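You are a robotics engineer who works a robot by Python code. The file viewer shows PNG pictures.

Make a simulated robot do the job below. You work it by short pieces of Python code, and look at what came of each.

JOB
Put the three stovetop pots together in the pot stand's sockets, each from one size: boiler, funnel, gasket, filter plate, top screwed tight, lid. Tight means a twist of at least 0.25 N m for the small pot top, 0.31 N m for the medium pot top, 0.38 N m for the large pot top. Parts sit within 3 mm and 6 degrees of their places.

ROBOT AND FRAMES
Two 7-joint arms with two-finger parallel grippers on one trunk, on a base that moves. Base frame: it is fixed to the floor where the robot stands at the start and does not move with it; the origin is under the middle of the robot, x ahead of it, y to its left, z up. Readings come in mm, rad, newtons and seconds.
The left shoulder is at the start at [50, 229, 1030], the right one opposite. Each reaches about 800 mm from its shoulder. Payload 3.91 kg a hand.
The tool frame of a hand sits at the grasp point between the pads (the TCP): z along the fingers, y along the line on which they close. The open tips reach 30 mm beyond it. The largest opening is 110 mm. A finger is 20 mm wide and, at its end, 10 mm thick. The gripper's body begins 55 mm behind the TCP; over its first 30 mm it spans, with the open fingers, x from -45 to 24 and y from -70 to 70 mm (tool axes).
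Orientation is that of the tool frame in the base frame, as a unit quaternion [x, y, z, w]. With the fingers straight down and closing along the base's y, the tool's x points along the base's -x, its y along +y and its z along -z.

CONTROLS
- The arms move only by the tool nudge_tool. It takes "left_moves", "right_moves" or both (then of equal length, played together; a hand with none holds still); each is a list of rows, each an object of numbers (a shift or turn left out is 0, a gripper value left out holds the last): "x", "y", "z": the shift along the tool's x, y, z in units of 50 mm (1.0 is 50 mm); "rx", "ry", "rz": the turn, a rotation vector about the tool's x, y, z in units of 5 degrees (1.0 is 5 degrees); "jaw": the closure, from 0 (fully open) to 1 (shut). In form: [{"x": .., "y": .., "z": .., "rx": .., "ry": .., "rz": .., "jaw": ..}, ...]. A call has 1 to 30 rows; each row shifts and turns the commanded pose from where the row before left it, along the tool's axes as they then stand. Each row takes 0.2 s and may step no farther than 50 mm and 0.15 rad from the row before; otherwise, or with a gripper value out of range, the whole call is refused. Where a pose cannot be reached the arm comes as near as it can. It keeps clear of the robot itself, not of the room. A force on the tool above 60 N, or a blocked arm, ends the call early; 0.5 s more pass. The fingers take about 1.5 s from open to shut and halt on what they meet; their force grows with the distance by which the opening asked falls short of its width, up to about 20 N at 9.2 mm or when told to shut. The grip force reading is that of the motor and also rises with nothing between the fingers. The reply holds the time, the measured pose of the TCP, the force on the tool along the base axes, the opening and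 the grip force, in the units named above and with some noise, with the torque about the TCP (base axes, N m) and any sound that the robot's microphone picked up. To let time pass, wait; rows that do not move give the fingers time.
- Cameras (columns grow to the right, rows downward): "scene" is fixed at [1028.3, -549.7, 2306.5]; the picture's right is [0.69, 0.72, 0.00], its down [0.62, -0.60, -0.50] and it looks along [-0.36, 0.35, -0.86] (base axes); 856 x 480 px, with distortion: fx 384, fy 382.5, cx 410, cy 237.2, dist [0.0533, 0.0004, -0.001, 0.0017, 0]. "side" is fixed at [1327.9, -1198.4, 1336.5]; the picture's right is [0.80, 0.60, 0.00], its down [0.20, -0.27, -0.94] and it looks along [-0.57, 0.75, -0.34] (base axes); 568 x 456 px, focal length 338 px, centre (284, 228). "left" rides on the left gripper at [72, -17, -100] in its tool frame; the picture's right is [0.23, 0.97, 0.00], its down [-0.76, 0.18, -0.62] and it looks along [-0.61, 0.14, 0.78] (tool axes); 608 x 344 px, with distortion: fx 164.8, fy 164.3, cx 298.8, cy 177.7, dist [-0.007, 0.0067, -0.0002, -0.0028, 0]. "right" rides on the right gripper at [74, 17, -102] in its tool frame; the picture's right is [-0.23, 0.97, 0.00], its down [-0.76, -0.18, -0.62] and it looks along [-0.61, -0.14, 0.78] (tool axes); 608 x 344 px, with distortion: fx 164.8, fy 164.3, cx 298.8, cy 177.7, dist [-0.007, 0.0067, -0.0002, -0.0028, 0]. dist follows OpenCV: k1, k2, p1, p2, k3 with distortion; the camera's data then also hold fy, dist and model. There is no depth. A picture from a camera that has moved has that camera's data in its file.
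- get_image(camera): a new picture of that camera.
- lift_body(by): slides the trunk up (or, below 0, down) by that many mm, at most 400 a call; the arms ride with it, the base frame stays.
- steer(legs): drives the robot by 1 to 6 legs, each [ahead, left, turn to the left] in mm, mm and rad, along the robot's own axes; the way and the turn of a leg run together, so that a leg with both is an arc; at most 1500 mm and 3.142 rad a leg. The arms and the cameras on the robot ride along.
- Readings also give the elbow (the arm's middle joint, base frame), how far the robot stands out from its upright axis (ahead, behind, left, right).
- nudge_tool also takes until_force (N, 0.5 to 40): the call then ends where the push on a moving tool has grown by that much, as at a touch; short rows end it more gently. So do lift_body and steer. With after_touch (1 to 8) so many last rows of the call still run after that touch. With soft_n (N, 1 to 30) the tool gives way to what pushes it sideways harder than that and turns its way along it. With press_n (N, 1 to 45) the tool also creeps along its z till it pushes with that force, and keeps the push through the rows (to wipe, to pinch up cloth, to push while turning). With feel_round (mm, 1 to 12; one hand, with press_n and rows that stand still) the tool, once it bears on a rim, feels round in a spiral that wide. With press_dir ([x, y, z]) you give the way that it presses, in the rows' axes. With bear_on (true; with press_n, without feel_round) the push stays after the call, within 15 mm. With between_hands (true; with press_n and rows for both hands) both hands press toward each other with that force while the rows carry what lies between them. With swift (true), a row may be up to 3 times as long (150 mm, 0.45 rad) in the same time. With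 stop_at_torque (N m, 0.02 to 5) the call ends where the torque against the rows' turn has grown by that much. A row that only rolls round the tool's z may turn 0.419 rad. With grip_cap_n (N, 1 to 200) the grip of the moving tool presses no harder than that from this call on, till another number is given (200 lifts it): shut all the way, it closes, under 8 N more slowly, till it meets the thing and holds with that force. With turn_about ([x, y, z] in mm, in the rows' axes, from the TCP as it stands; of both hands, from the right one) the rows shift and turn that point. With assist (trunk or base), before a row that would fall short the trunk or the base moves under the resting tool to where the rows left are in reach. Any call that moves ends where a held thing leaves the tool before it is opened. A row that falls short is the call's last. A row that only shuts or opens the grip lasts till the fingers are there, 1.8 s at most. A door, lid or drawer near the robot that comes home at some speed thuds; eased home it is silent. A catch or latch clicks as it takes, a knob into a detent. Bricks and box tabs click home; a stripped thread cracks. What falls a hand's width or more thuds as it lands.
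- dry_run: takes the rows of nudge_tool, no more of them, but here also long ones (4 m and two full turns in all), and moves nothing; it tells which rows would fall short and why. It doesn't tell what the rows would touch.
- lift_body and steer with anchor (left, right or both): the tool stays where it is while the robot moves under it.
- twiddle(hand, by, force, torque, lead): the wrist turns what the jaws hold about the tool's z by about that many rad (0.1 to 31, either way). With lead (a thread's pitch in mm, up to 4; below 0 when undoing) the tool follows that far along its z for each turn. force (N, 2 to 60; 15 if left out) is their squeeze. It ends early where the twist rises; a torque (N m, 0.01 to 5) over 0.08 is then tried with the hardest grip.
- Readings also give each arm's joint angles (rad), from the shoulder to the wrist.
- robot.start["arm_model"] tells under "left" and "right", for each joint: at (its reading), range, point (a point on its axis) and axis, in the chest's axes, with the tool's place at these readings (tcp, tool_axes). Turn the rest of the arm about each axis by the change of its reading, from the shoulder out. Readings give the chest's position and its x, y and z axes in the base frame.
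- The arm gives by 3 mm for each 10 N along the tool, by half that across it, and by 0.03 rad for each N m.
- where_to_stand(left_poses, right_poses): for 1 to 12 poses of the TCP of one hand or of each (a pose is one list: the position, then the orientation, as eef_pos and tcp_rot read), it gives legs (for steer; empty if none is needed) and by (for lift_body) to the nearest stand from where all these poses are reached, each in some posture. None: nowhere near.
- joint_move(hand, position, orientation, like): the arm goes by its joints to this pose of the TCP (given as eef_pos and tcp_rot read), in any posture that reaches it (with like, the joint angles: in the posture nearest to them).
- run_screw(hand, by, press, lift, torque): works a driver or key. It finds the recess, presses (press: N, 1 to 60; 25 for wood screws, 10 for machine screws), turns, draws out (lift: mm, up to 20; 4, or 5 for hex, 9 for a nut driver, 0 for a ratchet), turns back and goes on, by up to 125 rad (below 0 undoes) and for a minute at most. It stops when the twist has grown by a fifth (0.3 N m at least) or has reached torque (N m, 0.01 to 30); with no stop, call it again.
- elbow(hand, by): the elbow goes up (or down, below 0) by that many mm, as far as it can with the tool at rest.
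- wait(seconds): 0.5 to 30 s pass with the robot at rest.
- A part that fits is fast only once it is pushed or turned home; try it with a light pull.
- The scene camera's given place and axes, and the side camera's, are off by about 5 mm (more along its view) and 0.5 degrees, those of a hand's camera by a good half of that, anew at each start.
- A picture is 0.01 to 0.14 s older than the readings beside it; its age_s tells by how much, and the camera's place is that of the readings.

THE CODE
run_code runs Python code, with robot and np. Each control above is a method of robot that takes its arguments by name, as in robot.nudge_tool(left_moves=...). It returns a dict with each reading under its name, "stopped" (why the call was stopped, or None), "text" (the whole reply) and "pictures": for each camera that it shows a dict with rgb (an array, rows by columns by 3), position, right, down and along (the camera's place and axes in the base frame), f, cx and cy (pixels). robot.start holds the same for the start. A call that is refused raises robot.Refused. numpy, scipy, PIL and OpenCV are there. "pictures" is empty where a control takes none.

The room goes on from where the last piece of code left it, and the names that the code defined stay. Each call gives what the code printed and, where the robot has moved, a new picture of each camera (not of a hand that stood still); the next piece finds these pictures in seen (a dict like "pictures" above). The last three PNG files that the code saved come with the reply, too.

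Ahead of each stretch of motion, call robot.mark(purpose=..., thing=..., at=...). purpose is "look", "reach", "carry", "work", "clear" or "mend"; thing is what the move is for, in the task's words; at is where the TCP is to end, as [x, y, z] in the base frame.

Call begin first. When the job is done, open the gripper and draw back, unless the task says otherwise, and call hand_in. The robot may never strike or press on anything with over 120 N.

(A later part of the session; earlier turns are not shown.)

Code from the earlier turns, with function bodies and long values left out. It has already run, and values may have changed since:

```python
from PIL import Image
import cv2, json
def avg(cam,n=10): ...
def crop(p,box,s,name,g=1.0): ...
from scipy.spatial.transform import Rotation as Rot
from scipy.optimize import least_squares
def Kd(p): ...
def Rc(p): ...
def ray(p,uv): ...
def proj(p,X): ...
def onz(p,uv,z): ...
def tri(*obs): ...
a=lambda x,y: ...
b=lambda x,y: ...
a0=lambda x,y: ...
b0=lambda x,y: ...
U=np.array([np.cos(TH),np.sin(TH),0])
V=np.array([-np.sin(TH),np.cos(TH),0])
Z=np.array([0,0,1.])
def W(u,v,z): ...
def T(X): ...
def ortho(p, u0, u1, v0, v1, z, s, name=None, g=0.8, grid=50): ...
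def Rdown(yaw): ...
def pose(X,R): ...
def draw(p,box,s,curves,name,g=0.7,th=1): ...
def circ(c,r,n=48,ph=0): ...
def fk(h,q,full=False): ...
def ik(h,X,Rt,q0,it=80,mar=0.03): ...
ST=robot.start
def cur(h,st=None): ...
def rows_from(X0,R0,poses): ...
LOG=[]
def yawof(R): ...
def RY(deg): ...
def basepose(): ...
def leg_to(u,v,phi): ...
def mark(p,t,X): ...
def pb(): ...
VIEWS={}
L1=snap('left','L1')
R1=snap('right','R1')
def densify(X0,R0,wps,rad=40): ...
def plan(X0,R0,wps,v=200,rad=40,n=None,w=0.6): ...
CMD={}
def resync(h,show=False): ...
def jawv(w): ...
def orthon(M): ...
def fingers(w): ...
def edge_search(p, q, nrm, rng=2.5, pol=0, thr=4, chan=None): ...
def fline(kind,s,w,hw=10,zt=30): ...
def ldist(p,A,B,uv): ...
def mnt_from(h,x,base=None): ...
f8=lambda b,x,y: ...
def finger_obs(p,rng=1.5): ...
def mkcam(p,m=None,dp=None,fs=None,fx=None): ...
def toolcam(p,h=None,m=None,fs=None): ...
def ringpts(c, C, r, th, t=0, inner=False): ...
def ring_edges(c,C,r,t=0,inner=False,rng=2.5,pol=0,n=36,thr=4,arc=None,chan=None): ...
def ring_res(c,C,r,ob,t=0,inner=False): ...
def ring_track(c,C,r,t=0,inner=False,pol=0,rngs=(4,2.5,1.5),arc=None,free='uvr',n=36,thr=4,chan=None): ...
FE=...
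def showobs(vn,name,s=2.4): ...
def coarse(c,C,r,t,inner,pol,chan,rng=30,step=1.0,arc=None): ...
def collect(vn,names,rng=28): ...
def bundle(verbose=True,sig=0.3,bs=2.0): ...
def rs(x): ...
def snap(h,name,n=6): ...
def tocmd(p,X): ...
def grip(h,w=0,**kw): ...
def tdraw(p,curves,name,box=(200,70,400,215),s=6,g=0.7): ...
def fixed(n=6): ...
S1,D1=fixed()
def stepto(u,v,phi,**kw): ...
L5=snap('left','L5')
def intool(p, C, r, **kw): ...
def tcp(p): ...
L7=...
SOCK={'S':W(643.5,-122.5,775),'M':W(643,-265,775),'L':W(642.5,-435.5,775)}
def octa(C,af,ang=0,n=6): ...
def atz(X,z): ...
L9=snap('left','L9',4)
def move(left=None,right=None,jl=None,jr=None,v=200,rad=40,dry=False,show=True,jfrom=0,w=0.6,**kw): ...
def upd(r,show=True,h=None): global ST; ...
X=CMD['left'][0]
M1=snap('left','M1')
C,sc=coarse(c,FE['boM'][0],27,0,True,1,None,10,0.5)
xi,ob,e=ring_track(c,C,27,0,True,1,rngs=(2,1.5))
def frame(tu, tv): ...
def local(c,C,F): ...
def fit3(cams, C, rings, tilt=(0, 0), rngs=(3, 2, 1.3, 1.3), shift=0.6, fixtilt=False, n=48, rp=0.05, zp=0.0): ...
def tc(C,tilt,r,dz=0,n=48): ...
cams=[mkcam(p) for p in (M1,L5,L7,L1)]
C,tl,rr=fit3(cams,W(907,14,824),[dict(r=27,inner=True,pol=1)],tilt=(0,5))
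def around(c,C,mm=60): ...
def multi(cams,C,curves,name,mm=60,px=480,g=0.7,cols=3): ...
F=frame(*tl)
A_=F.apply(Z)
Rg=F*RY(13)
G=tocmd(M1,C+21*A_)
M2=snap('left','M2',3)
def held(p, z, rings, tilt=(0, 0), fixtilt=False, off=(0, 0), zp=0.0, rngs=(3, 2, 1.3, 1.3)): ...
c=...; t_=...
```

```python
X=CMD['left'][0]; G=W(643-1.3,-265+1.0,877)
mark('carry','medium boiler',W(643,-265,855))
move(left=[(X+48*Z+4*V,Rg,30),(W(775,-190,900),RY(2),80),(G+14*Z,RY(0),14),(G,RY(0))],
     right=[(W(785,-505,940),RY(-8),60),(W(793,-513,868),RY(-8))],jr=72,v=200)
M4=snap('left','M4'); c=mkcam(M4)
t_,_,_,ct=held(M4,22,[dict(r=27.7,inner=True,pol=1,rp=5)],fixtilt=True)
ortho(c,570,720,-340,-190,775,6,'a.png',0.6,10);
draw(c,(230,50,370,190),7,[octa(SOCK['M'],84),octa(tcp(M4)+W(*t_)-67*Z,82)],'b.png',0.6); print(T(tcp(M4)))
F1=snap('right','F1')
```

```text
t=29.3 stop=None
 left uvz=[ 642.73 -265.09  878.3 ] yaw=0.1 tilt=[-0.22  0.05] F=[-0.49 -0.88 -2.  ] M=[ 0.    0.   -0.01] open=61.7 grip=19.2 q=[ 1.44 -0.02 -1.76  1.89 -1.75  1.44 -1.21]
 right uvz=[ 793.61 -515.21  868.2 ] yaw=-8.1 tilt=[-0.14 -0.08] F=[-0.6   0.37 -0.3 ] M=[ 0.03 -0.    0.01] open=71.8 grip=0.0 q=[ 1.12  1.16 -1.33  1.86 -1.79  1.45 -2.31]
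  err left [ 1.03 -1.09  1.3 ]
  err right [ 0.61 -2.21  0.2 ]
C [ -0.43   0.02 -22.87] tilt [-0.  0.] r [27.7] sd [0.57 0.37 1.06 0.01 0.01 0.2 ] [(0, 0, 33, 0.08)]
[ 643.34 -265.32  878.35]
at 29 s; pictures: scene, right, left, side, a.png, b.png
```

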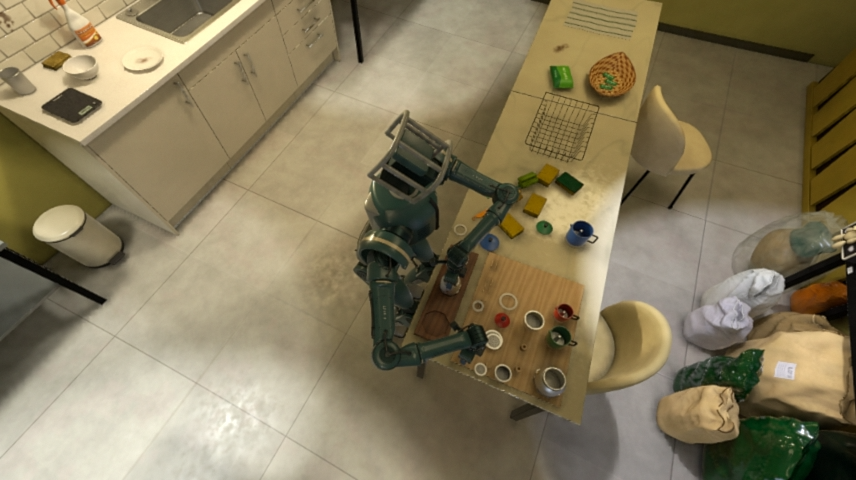

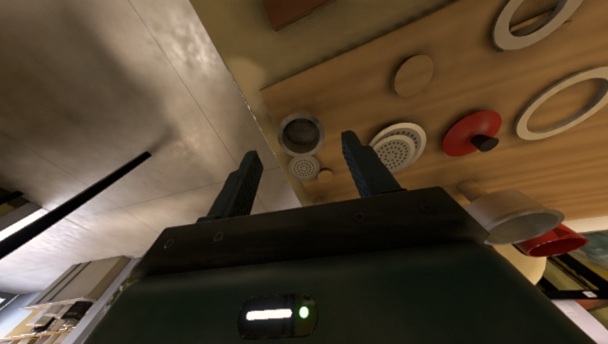

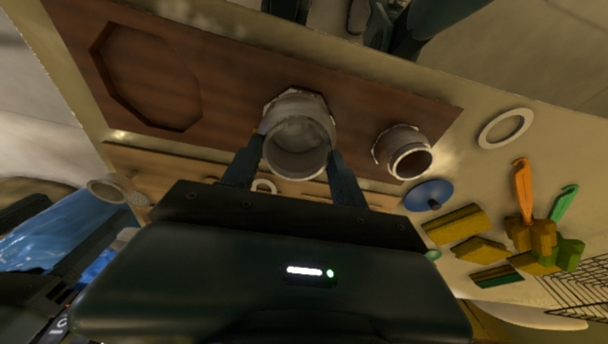

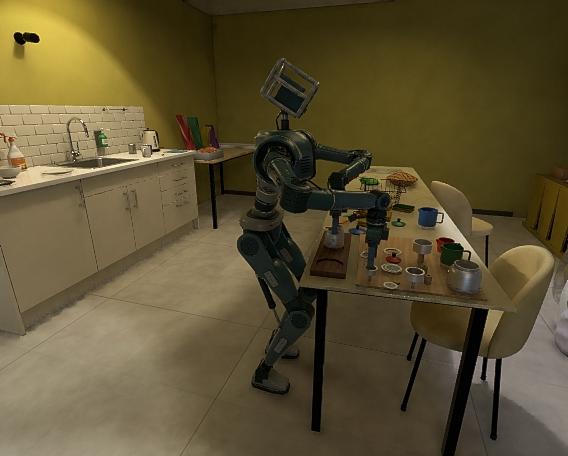

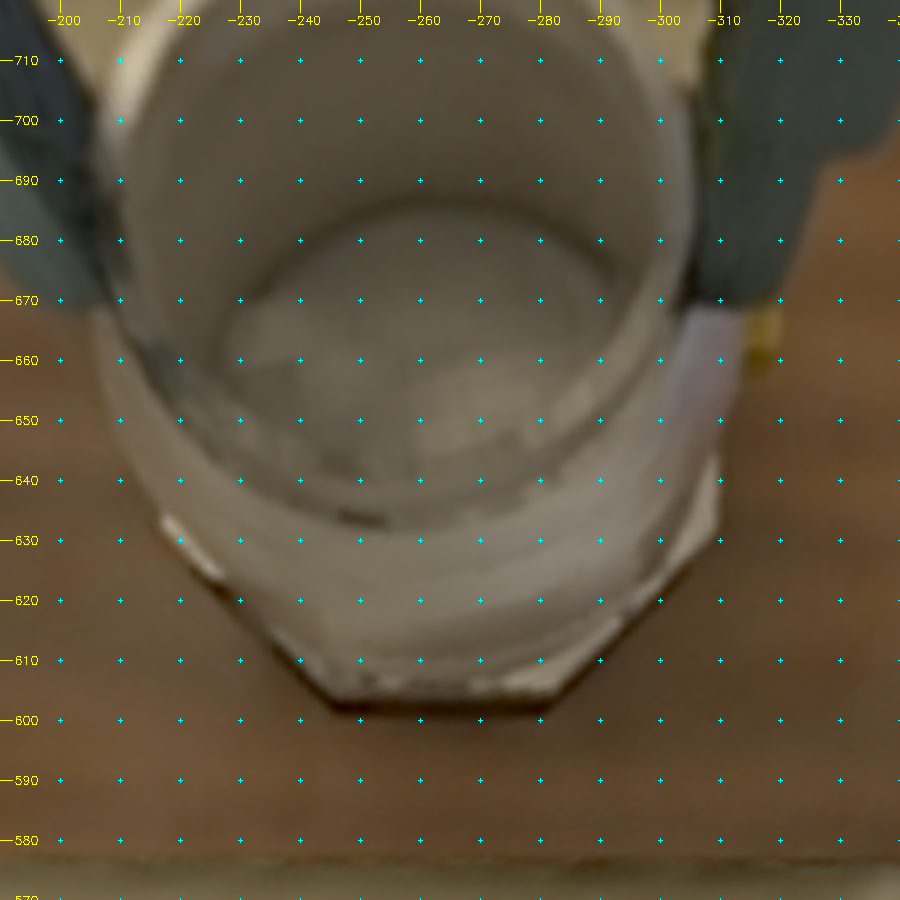

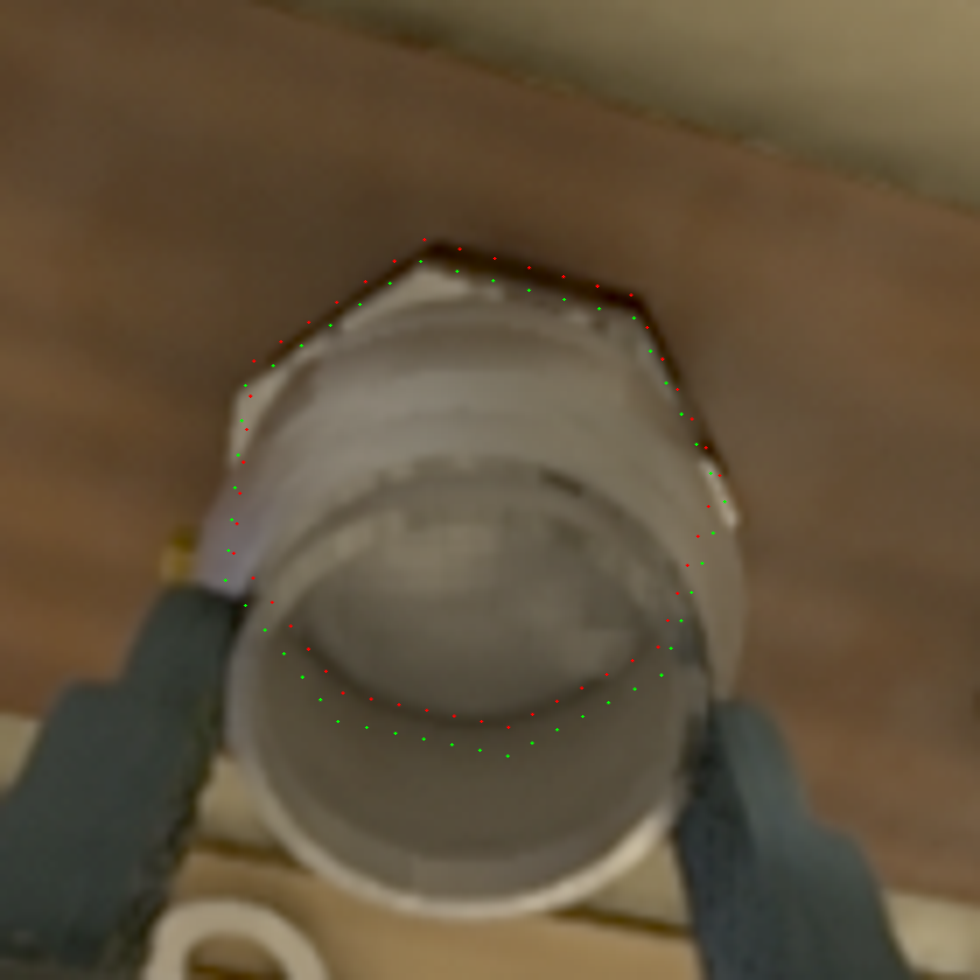

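```python
G=CMD['left'][0]+0.3*U+1.8*V
move(left=[(atz(G,869),RY(0),3),(atz(G,851),RY(0))],v=25,until_force=4)
M5=snap('left','M5',4)
draw(mkcam(M5),(230,50,370,190),6,[octa(SOCK['M'],84)],'b.png',0.6);
cams=[mkcam(p) for p in (F1,R1)]
C,tl,rr=fit3(cams,W(793,-513,811),[dict(r=18.6,inner=True,pol=1),dict(r=23.5,pol=-1,chan=(0,0.1,0.9),t=1.5)],rngs=(4,3,2,1.3))
multi([cams[0],cams[1],mkcam(S1),mkcam(D1)],C-10*Z,[tc(C,tl,rr[0]),tc(C,tl,rr[1])],'a.png',50,600,cols=2)
```

```text
t=31.2 stop=stopped in row 7 (left hand): the force on the tool changed by as much as was asked; the commanded pose now lies on the row's line, as far along as the tool got
 left uvz=[ 642.28 -263.36  857.2 ] yaw=-0.1 tilt=[-0.22  0.05] F=[-0.8   0.68 -2.5 ] M=[-0.    0.02 -0.02] open=61.7 grip=20.4 q=[ 1.4  -0.01 -1.8   1.87 -1.8   1.41 -1.22]
  cmd [ 642.   -262.2   857.23]
C [ 792.84 -513.52  811.49] tilt [ 0.33 -0.01] r [18.6  23.48] sd [0.78 0.11 1.69 1.12 0.97 0.22 0.26] [(0, 0, 48, 0.04), (0, 1, 22, 0.14), (1, 0, 48, 0.25), (1, 1, 44, 0.05)]
at 31 s; pictures: scene, left, side, b.png, a.png
```

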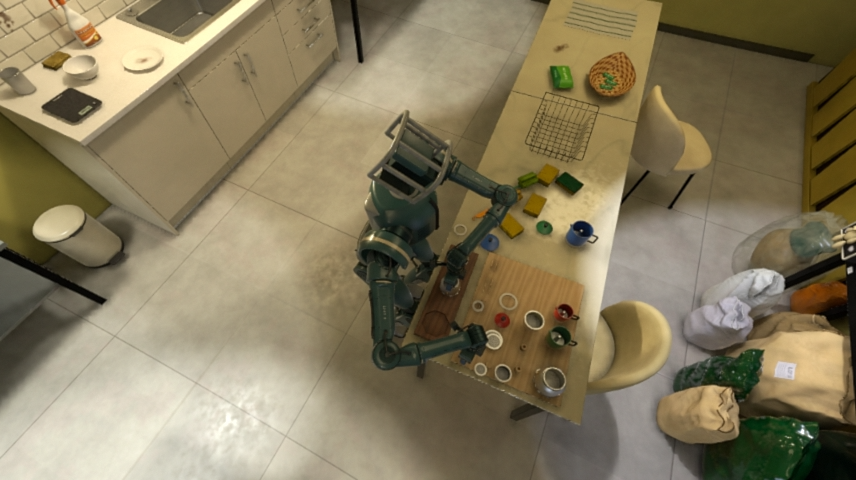

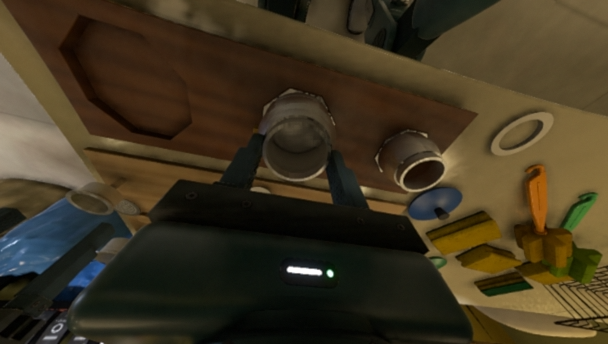

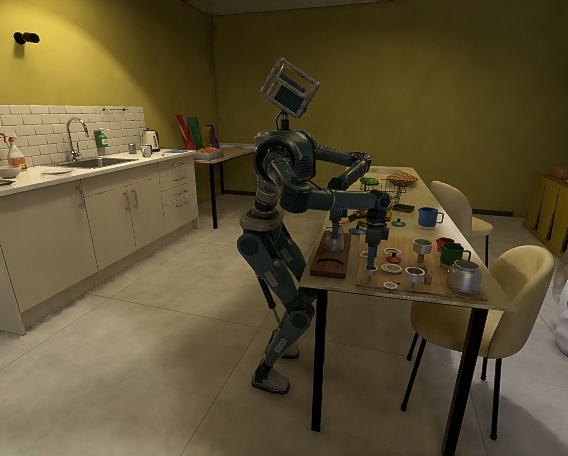

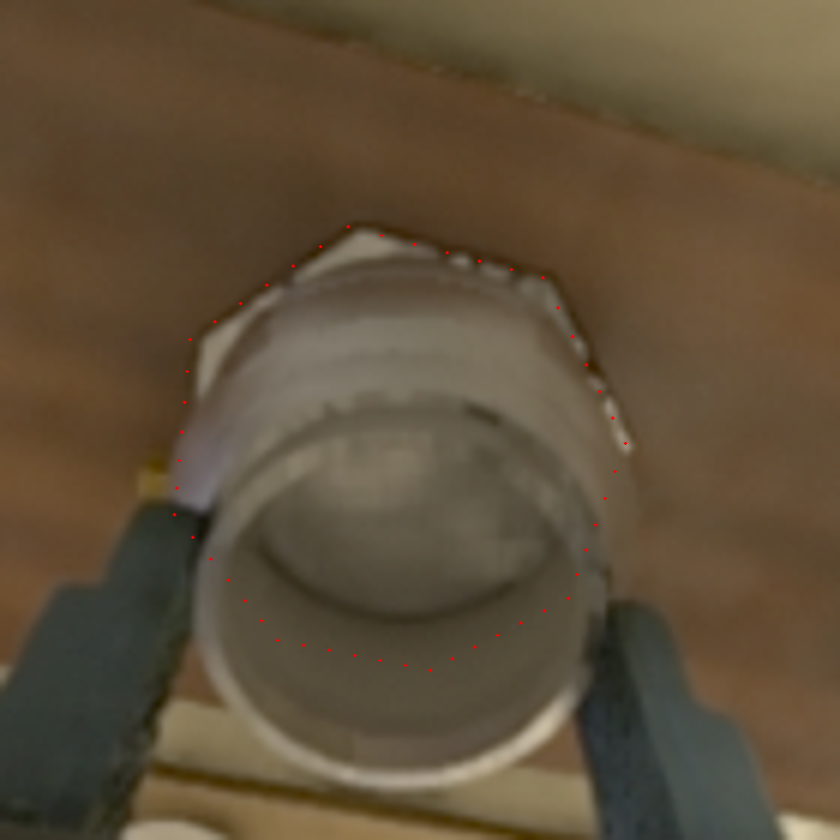

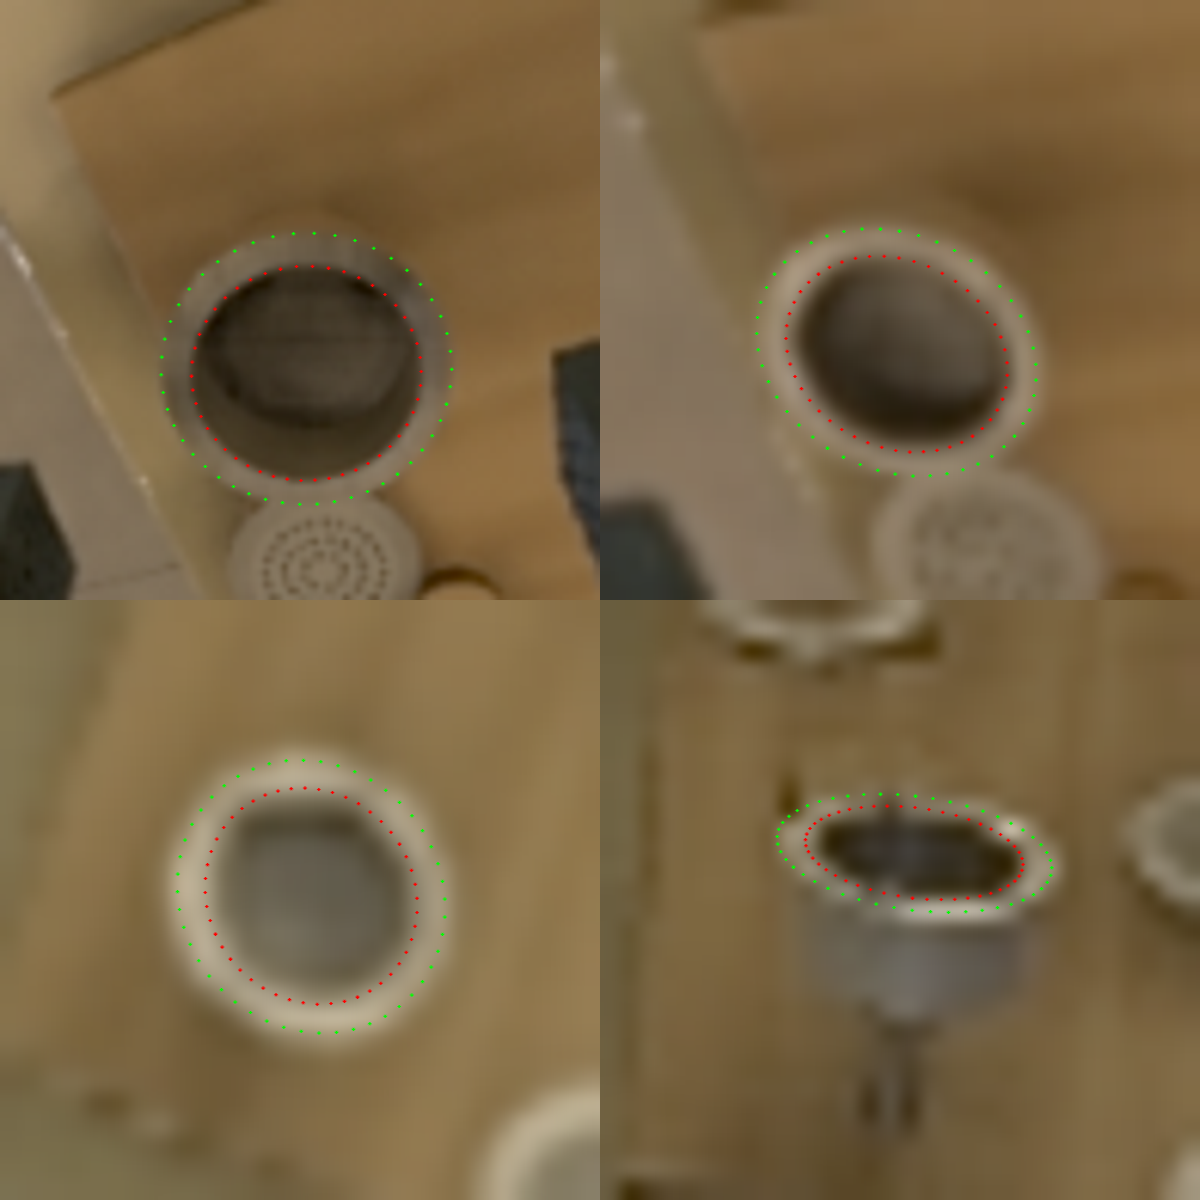

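```python
CF=C.copy()
mark('clear','medium boiler',W(640,130,890))
grip('left',78)
X=CMD['left'][0]; G=tocmd(F1,CF+26*Z)
mark('reach','small funnel',G)
move(left=[(X+45*Z,RY(0),30),(W(665,-60,905),RY(5),80),(W(645,125,885),RY(10))],right=[(G+14*Z,RY(-8),8),(G,RY(-8))],jr=55,v=200)
F2=snap('right','F2',4)
FS_R=[dict(r=18.6,inner=True,pol=1,rp=5),dict(r=23.5,pol=-1,chan=(0,0.1,0.9),t=1.5,rp=3)]
t_,_,_,c=held(F2,26,FS_R,fixtilt=True)
multi([c],W(0,0,-26),[circ(W(*t_),18.6),circ(W(*t_),23.5)],'a.png',45,700)
```

```text
t=31.7 stop=None
 left uvz=[ 642.24 -263.46  857.2 ] yaw=0.1 tilt=[-0.22  0.05] F=[0.19 0.68 0.2 ] M=[-0.02 -0.02  0.  ] open=77.4 grip=0.0 q=[ 1.4  -0.02 -1.8   1.87 -1.8   1.41 -1.22]
t=34.7 stop=None
 left uvz=[645.49 123.4  884.7 ] yaw=10.0 tilt=[-0.04 -0.34] F=[ 0.38 -0.38 -0.2 ] M=[ 0.02 -0.02 -0.01] open=77.4 grip=0.0 q=[ 1.49  1.5  -1.84  2.43 -1.84  1.34 -2.01]
 right uvz=[ 792.79 -512.34  836.  ] yaw=-8.1 tilt=[-0.14 -0.08] F=[0.35 0.06 0.1 ] M=[ 0.02 -0.03  0.01] open=55.1 grip=0.0 q=[ 1.07  1.13 -1.36  1.83 -1.84  1.39 -2.3 ]
  err left [ 0.49 -1.6  -0.3 ]
  err right [ 0.02 -1.04 -0.74]
C [  0.41   0.01 -26.7 ] tilt [-0.  0.] r [18.66 23.38] sd [0.66 0.16 1.16 0.01 0.01 0.17 0.23] [(0, 0, 44, 0.08), (0, 1, 8, 0.2)]
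at 35 s; pictures: scene, right, left, side, a.png
```

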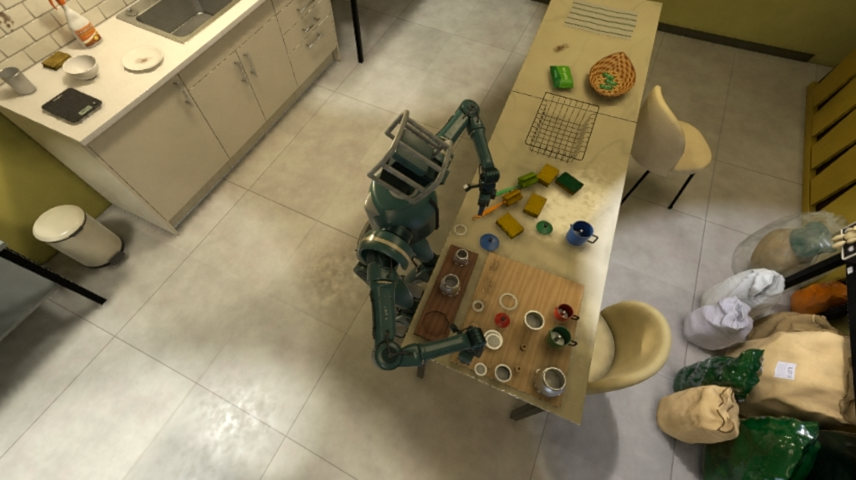

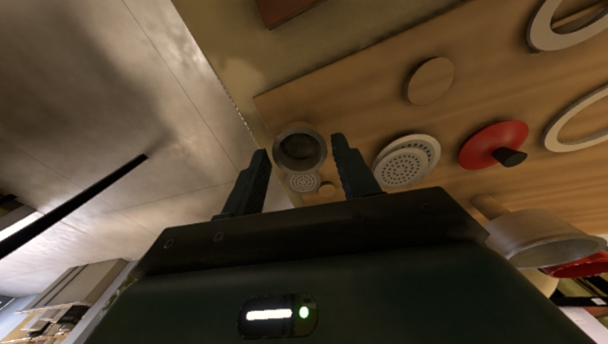

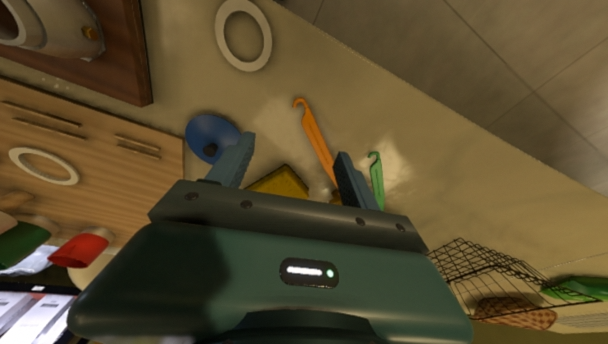

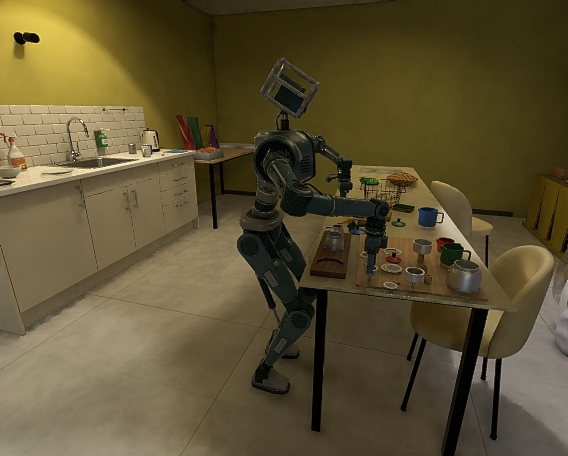

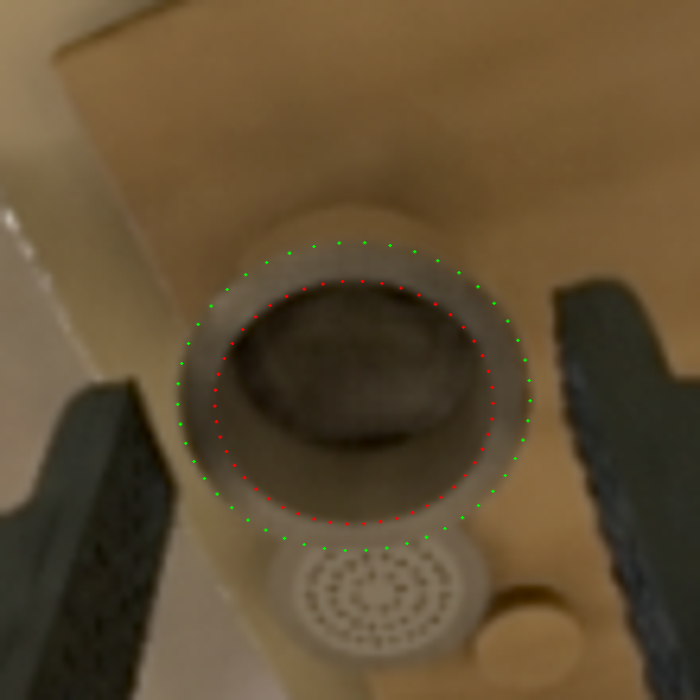

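```python
def ccam(p):
    # camera placed by the commanded position (exact in differences) and the measured attitude
    q=dict(p); q['X']=p['cmd'][0]; q['dp']=np.zeros(6); q['R']=p['cmd'][1]; return mkcam(q)
rg=[dict(r=18.6,inner=True,pol=1),dict(r=23.5,pol=-1,chan=(0,0.1,0.9),t=1.5)]
C,tl,rr=fit3([ccam(F2),ccam(F1)],F2['cmd'][0]-26.5*Z,rg,shift=0.25,fixtilt=True)
print(T(C-F2['cmd'][0]))
d=T(C-F2['cmd'][0])
if d[2]<-27: move(right=[(C+25.5*Z,RY(-8))],v=20)
grip('right',0)
F3=snap('right','F3',4); t_,_,_,c=held(F3,26,FS_R,fixtilt=True)
multi([c],W(0,0,-26),[circ(W(*t_),18.6),circ(W(*t_),23.5)],'a.png',45,700)
```

```text
C [ 793.74 -511.55  809.03] tilt [-0.  0.] r [18.84 23.61] sd [1.24 0.12 2.19 0.01 0.01 0.31 0.39] [(0, 0, 43, 0.07), (0, 1, 8, 0.22), (1, 0, 48, 0.06), (1, 1, 22, 0.18)]
[  0.96  -0.25 -27.71]
t=35.5 stop=None
 right uvz=[ 794.14 -513.26  834.3 ] yaw=-8.1 tilt=[-0.22  0.06] F=[-0.23  0.21 -0.4 ] M=[ 0.02 -0.02  0.  ] open=55.1 grip=0.1 q=[ 1.06  1.13 -1.36  1.82 -1.84  1.38 -2.3 ]
  err right [ 0.4  -1.71 -0.23]
t=36.7 stop=None
 right uvz=[ 794.14 -513.26  834.2 ] yaw=-8.1 tilt=[-0.14 -0.08] F=[ 0.17 -0.62  0.5 ] M=[ 0.   -0.02 -0.03] open=45.9 grip=19.7 q=[ 1.06  1.13 -1.36  1.82 -1.84  1.38 -2.3 ]
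C [ -0.69  -0.14 -24.17] tilt [-0.  0.] r [18.64 23.42] sd [0.64 0.16 1.11 0.01 0.01 0.16 0.22] [(0, 0, 38, 0.07), (0, 1, 16, 0.21)]
at 37 s; pictures: scene, right, side, a.png
```

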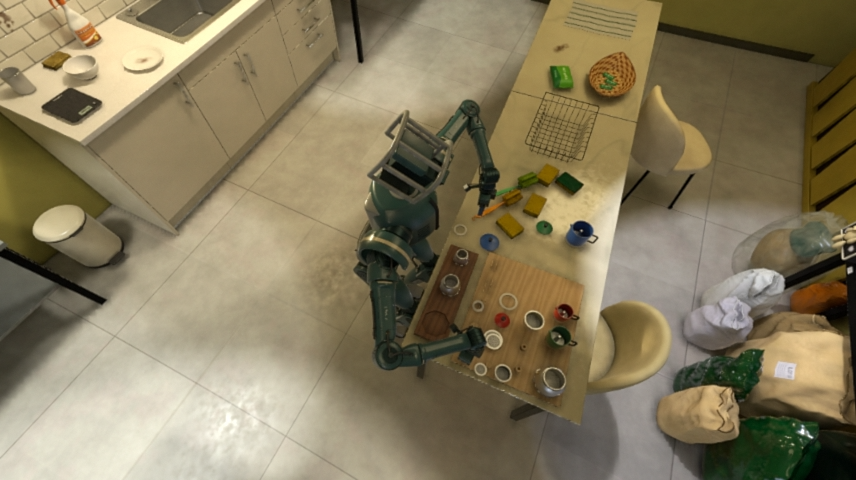

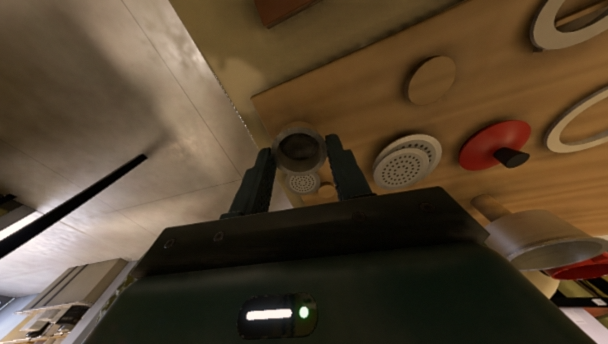

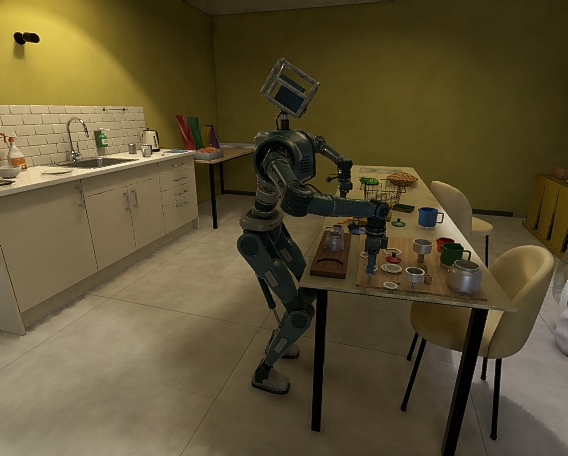

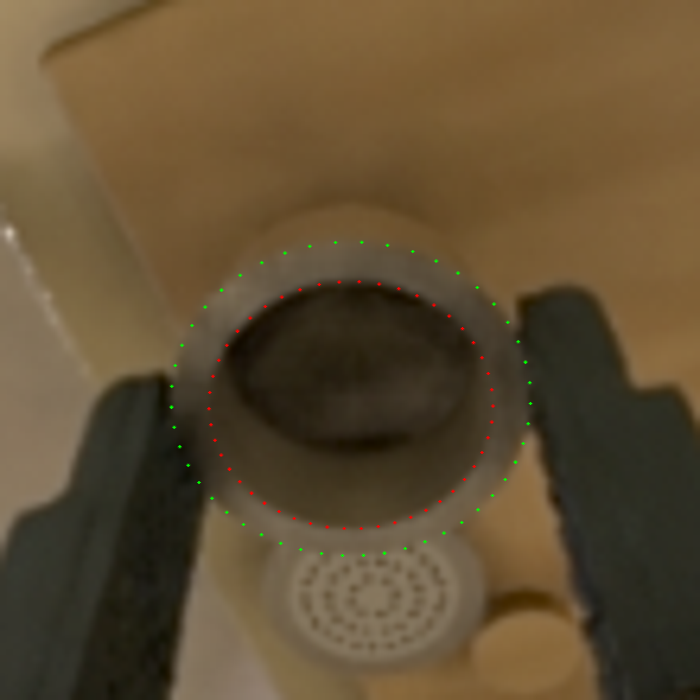

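```python
X=CMD['right'][0]; G=W(643.3,-121.3,906)
mark('carry','small funnel',W(643,-122,853))
move(right=[(X+70*Z,RY(-8),45),(W(735,-250,922),RY(0),90),(G+10*Z,RY(0),10),(G,RY(0))],v=200)
F4=snap('right','F4'); t_,tl,_,ct=held(F4,24.5,FS_R)
t_,_,_,ct=held(F4,24.5,FS_R,fixtilt=True)
c=mkcam(F4); print(T(tcp(F4)))
B=W(643,-122,823.3)
draw(c,(235,70,365,200),7,[circ(B,20.4),circ(B,24),circ(B-13*Z,24.3),octa(SOCK['S'],65)],'b.png',0.6);
ortho(c,600,700,-172,-72,823.3,8,'a.png',0.6,10);
```

```text
t=39.9 stop=None
 right uvz=[ 645.08 -122.07  905.8 ] yaw=-0.4 tilt=[-0.45  0.1 ] F=[-0.12 -0.27  0.3 ] M=[0.01 0.02 0.02] open=45.9 grip=19.4 q=[ 1.25  0.06 -1.53  1.96 -1.85  1.71 -1.25]
  err right [ 1.78 -0.77 -0.2 ]
C [ -0.53  -0.19 -24.56] tilt [-1.08  0.12] r [18.6  23.49] sd [0.67 0.15 1.18 0.82 0.77 0.16 0.22] [(0, 0, 46, 0.06), (0, 1, 35, 0.2)]
C [ -0.82  -0.12 -23.93] tilt [-0.  0.] r [18.61 23.48] sd [0.63 0.14 1.08 0.01 0.01 0.16 0.22] [(0, 0, 46, 0.08), (0, 1, 35, 0.23)]
[ 644.54 -122.07  906.35]
at 40 s; pictures: scene, right, side, b.png, a.png
```

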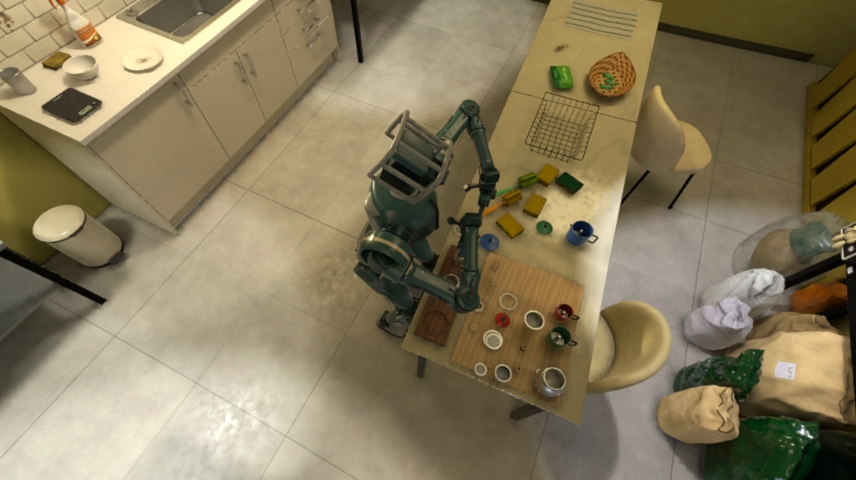

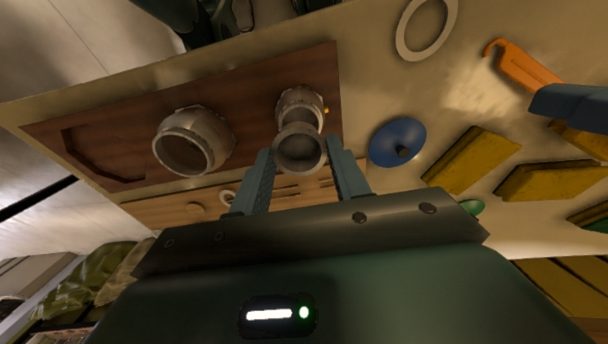

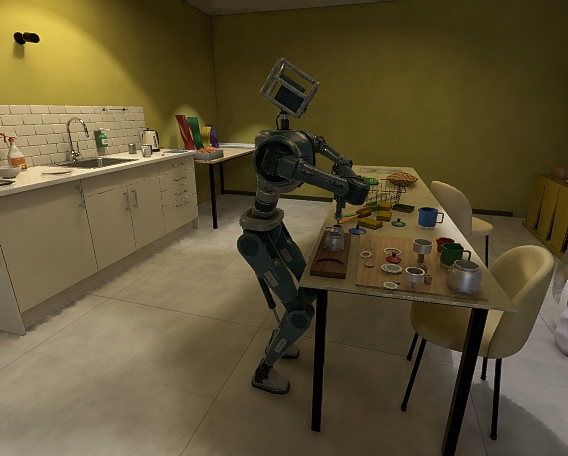

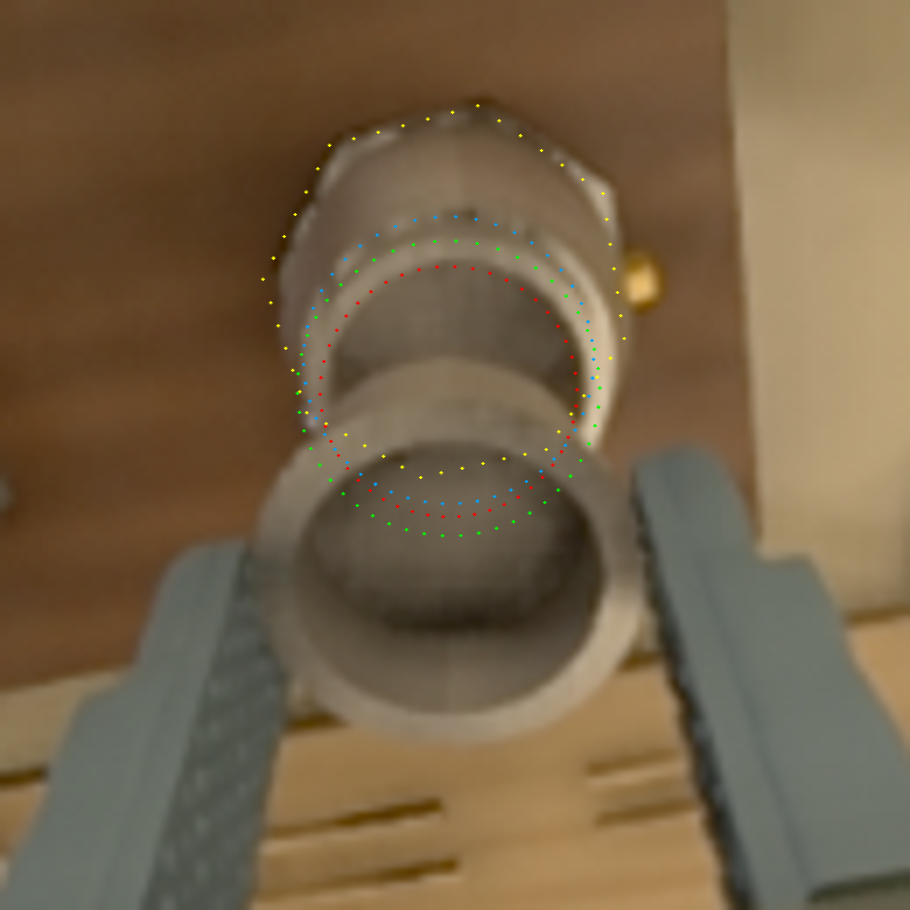

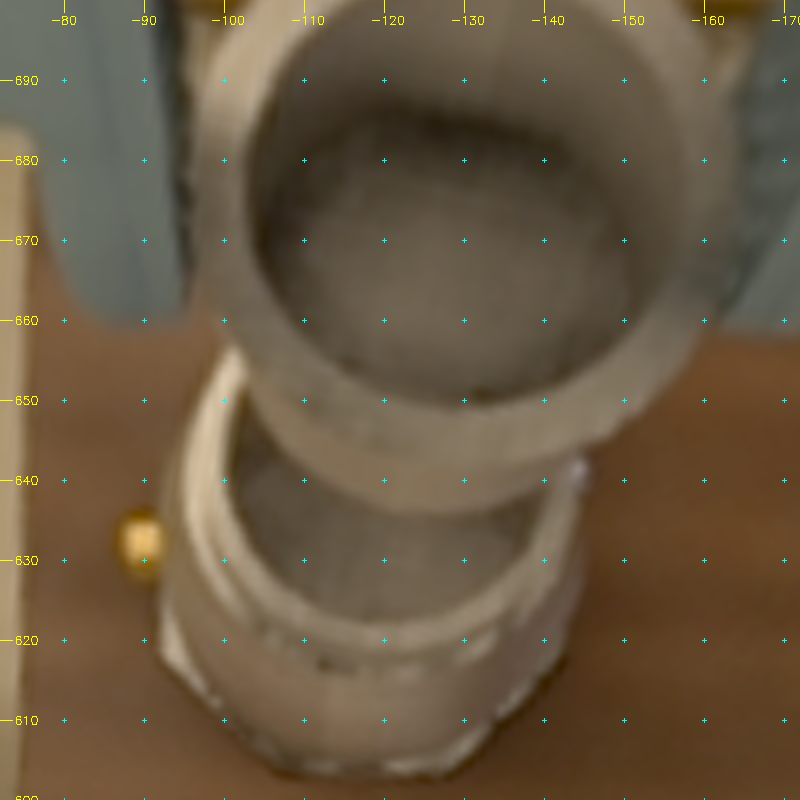

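```python
x,ob,e=ring_track(c,W(642.7,-120.7,823.3),20.4,0,True,1,rngs=(2,1.5),arc=(70,265),free='uv'); print(T(x[:3]),e,len(ob[0]))
d=x[:3]-(tcp(F4)+W(-0.8,-0.15,0)); d[2]=0; print(T(d))
G=CMD['right'][0]+d
move(right=[(atz(G,896),RY(0),5),(atz(G,874),RY(0))],v=70)
move(right=[(atz(G,849),RY(0))],v=25,until_force=3)
F5=snap('right','F5',4); t_,tl,_,ct=held(F5,24.5,FS_R)
multi([ct],W(0,0,-30),[circ(W(*t_),18.6)],'a.png',45,800)
```

```text
[ 642.35 -120.34  823.3 ] 0.1431686377693162 35
[-1.38  1.88  0.  ]
t=41.1 stop=None
 right uvz=[ 643.66 -122.32  874.9 ] yaw=-0.3 tilt=[-0.45  0.09] F=[ 0.01 -0.22 -0.5 ] M=[0.01 0.02 0.  ] open=45.9 grip=20.0 q=[ 1.22  0.07 -1.58  1.95 -1.91  1.66 -1.27]
  err right [ 1.75 -2.9   0.9 ]
t=42.4 stop=stopped in row 4 (right hand): the force on the tool changed by as much as was asked; the commanded pose now lies on the row's line, as far along as the tool got
 right uvz=[ 642.11 -121.64  865.9 ] yaw=-0.3 tilt=[-0.45  0.09] F=[-0.3  -0.19 -0.2 ] M=[ 0.03 -0.03 -0.01] open=45.9 grip=20.1 q=[ 1.21  0.07 -1.6   1.94 -1.92  1.65 -1.27]
  cmd [ 641.92 -119.42  865.92]
C [ -0.32  -0.2  -24.32] tilt [5.99 0.21] r [18.6  23.49] sd [0.7  0.17 1.24 0.92 0.68 0.17 0.23] [(0, 0, 41, 0.07), (0, 1, 19, 0.13)]
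at 42 s; pictures: scene, right, side, a.png
```

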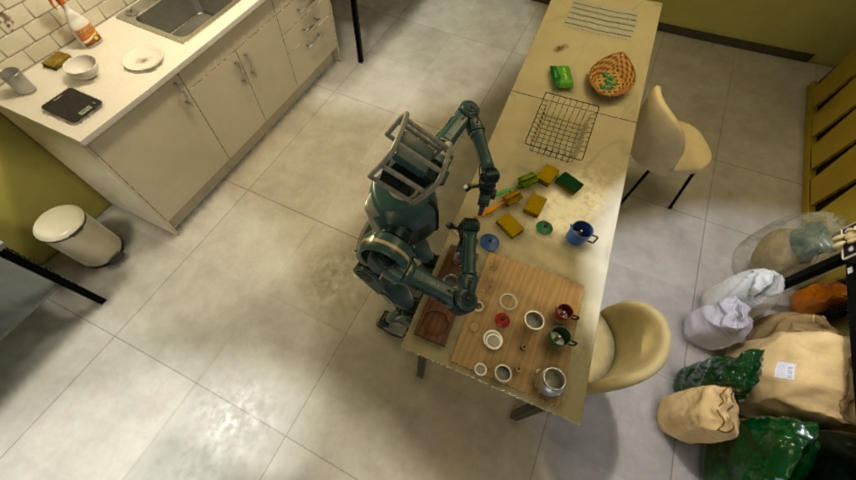

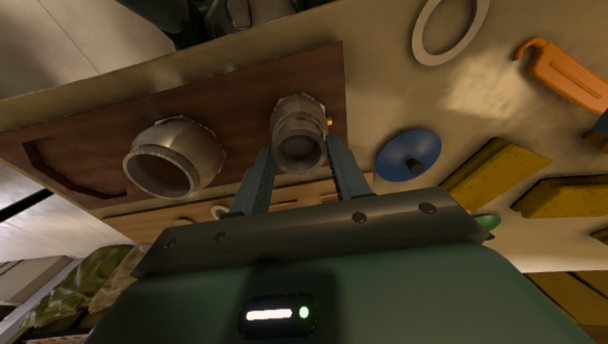

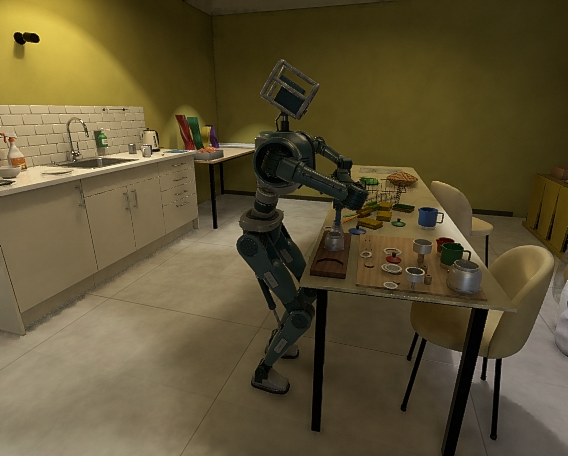

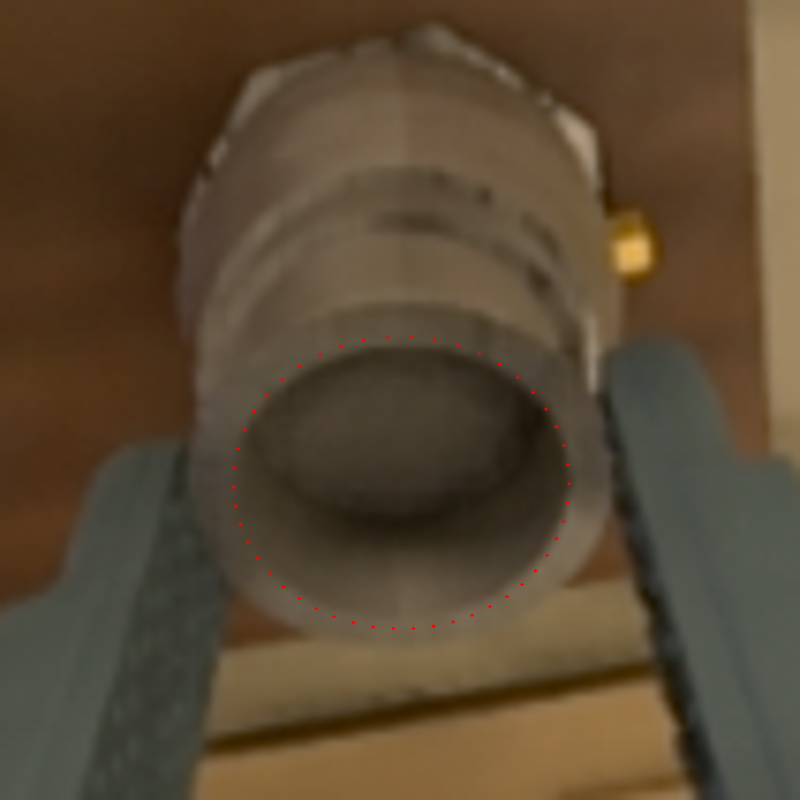

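```python
for p in (F4,F5): print(T(p['cmd'][0]),T(tcp(p)),T(p['position']-p['R'].apply([72,17.5,-102.8])))
c5=mkcam(F5); c4=mkcam(F4)
ims=[ortho(cc,595,675,-165,-75,zz,8,None,0.6,5) for cc,zz in ((c4,810.3),(c5,810.3))]
ims2=[ortho(cc,595,675,-165,-75,zz,8,None,0.6,5) for cc,zz in ((c4,775),(c5,775))]
Image.fromarray(np.vstack([np.hstack(ims),np.hstack(ims2)])).save('a.png')
# medium boiler seen from both: checks the mount
for cc in (c4,c5): fit3([cc],W(643,-264,833),[dict(r=27.7,inner=True,pol=1,rp=5)],fixtilt=True)
for p in (M4,M5): fit3([mkcam(p)],W(643,-121,823),[dict(r=20.4,inner=True,pol=1,rp=5)],fixtilt=True)
fit3([mkcam(M4),mkcam(M5),mkcam(L9)],W(643,-121,823),[dict(r=20.4,inner=True,pol=1)],fixtilt=True);
```

```text
[ 643.3 -121.3  906. ] [ 644.54 -122.07  906.35] [ 644.64 -123.74  905.81]
[ 641.92 -119.42  865.92] [ 641.56 -121.64  866.45] [ 642.3  -121.55  867.71]
C [ 642.14 -263.8   833.74] tilt [ 0. -0.] r [27.7] sd [0.99 0.96 1.37 0.01 0.01 0.2 ] [(0, 0, 48, 0.08)]
C [ 640.65 -264.25  833.03] tilt [ 0. -0.] r [27.7] sd [0.98 0.94 1.02 0.01 0.01 0.2 ] [(0, 0, 48, 0.07)]
C [ 643.98 -120.26  820.69] tilt [0. 0.] r [20.4] sd [0.14 1.95 1.81 0.01 0.01 0.2 ] [(0, 0, 48, 0.07)]
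C [ 643.32 -121.18  822.25] tilt [0. 0.] r [20.4] sd [0.13 1.91 1.55 0.01 0.01 0.2 ] [(0, 0, 48, 0.12)]
C [ 643.72 -120.83  821.33] tilt [0. 0.] r [20.46] sd [0.13 0.75 0.71 0.01 0.01 0.12] [(0, 0, 48, 0.11), (1, 0, 48, 0.13), (2, 0, 48, 0.08)]
at 42 s; pictures: a.png
```

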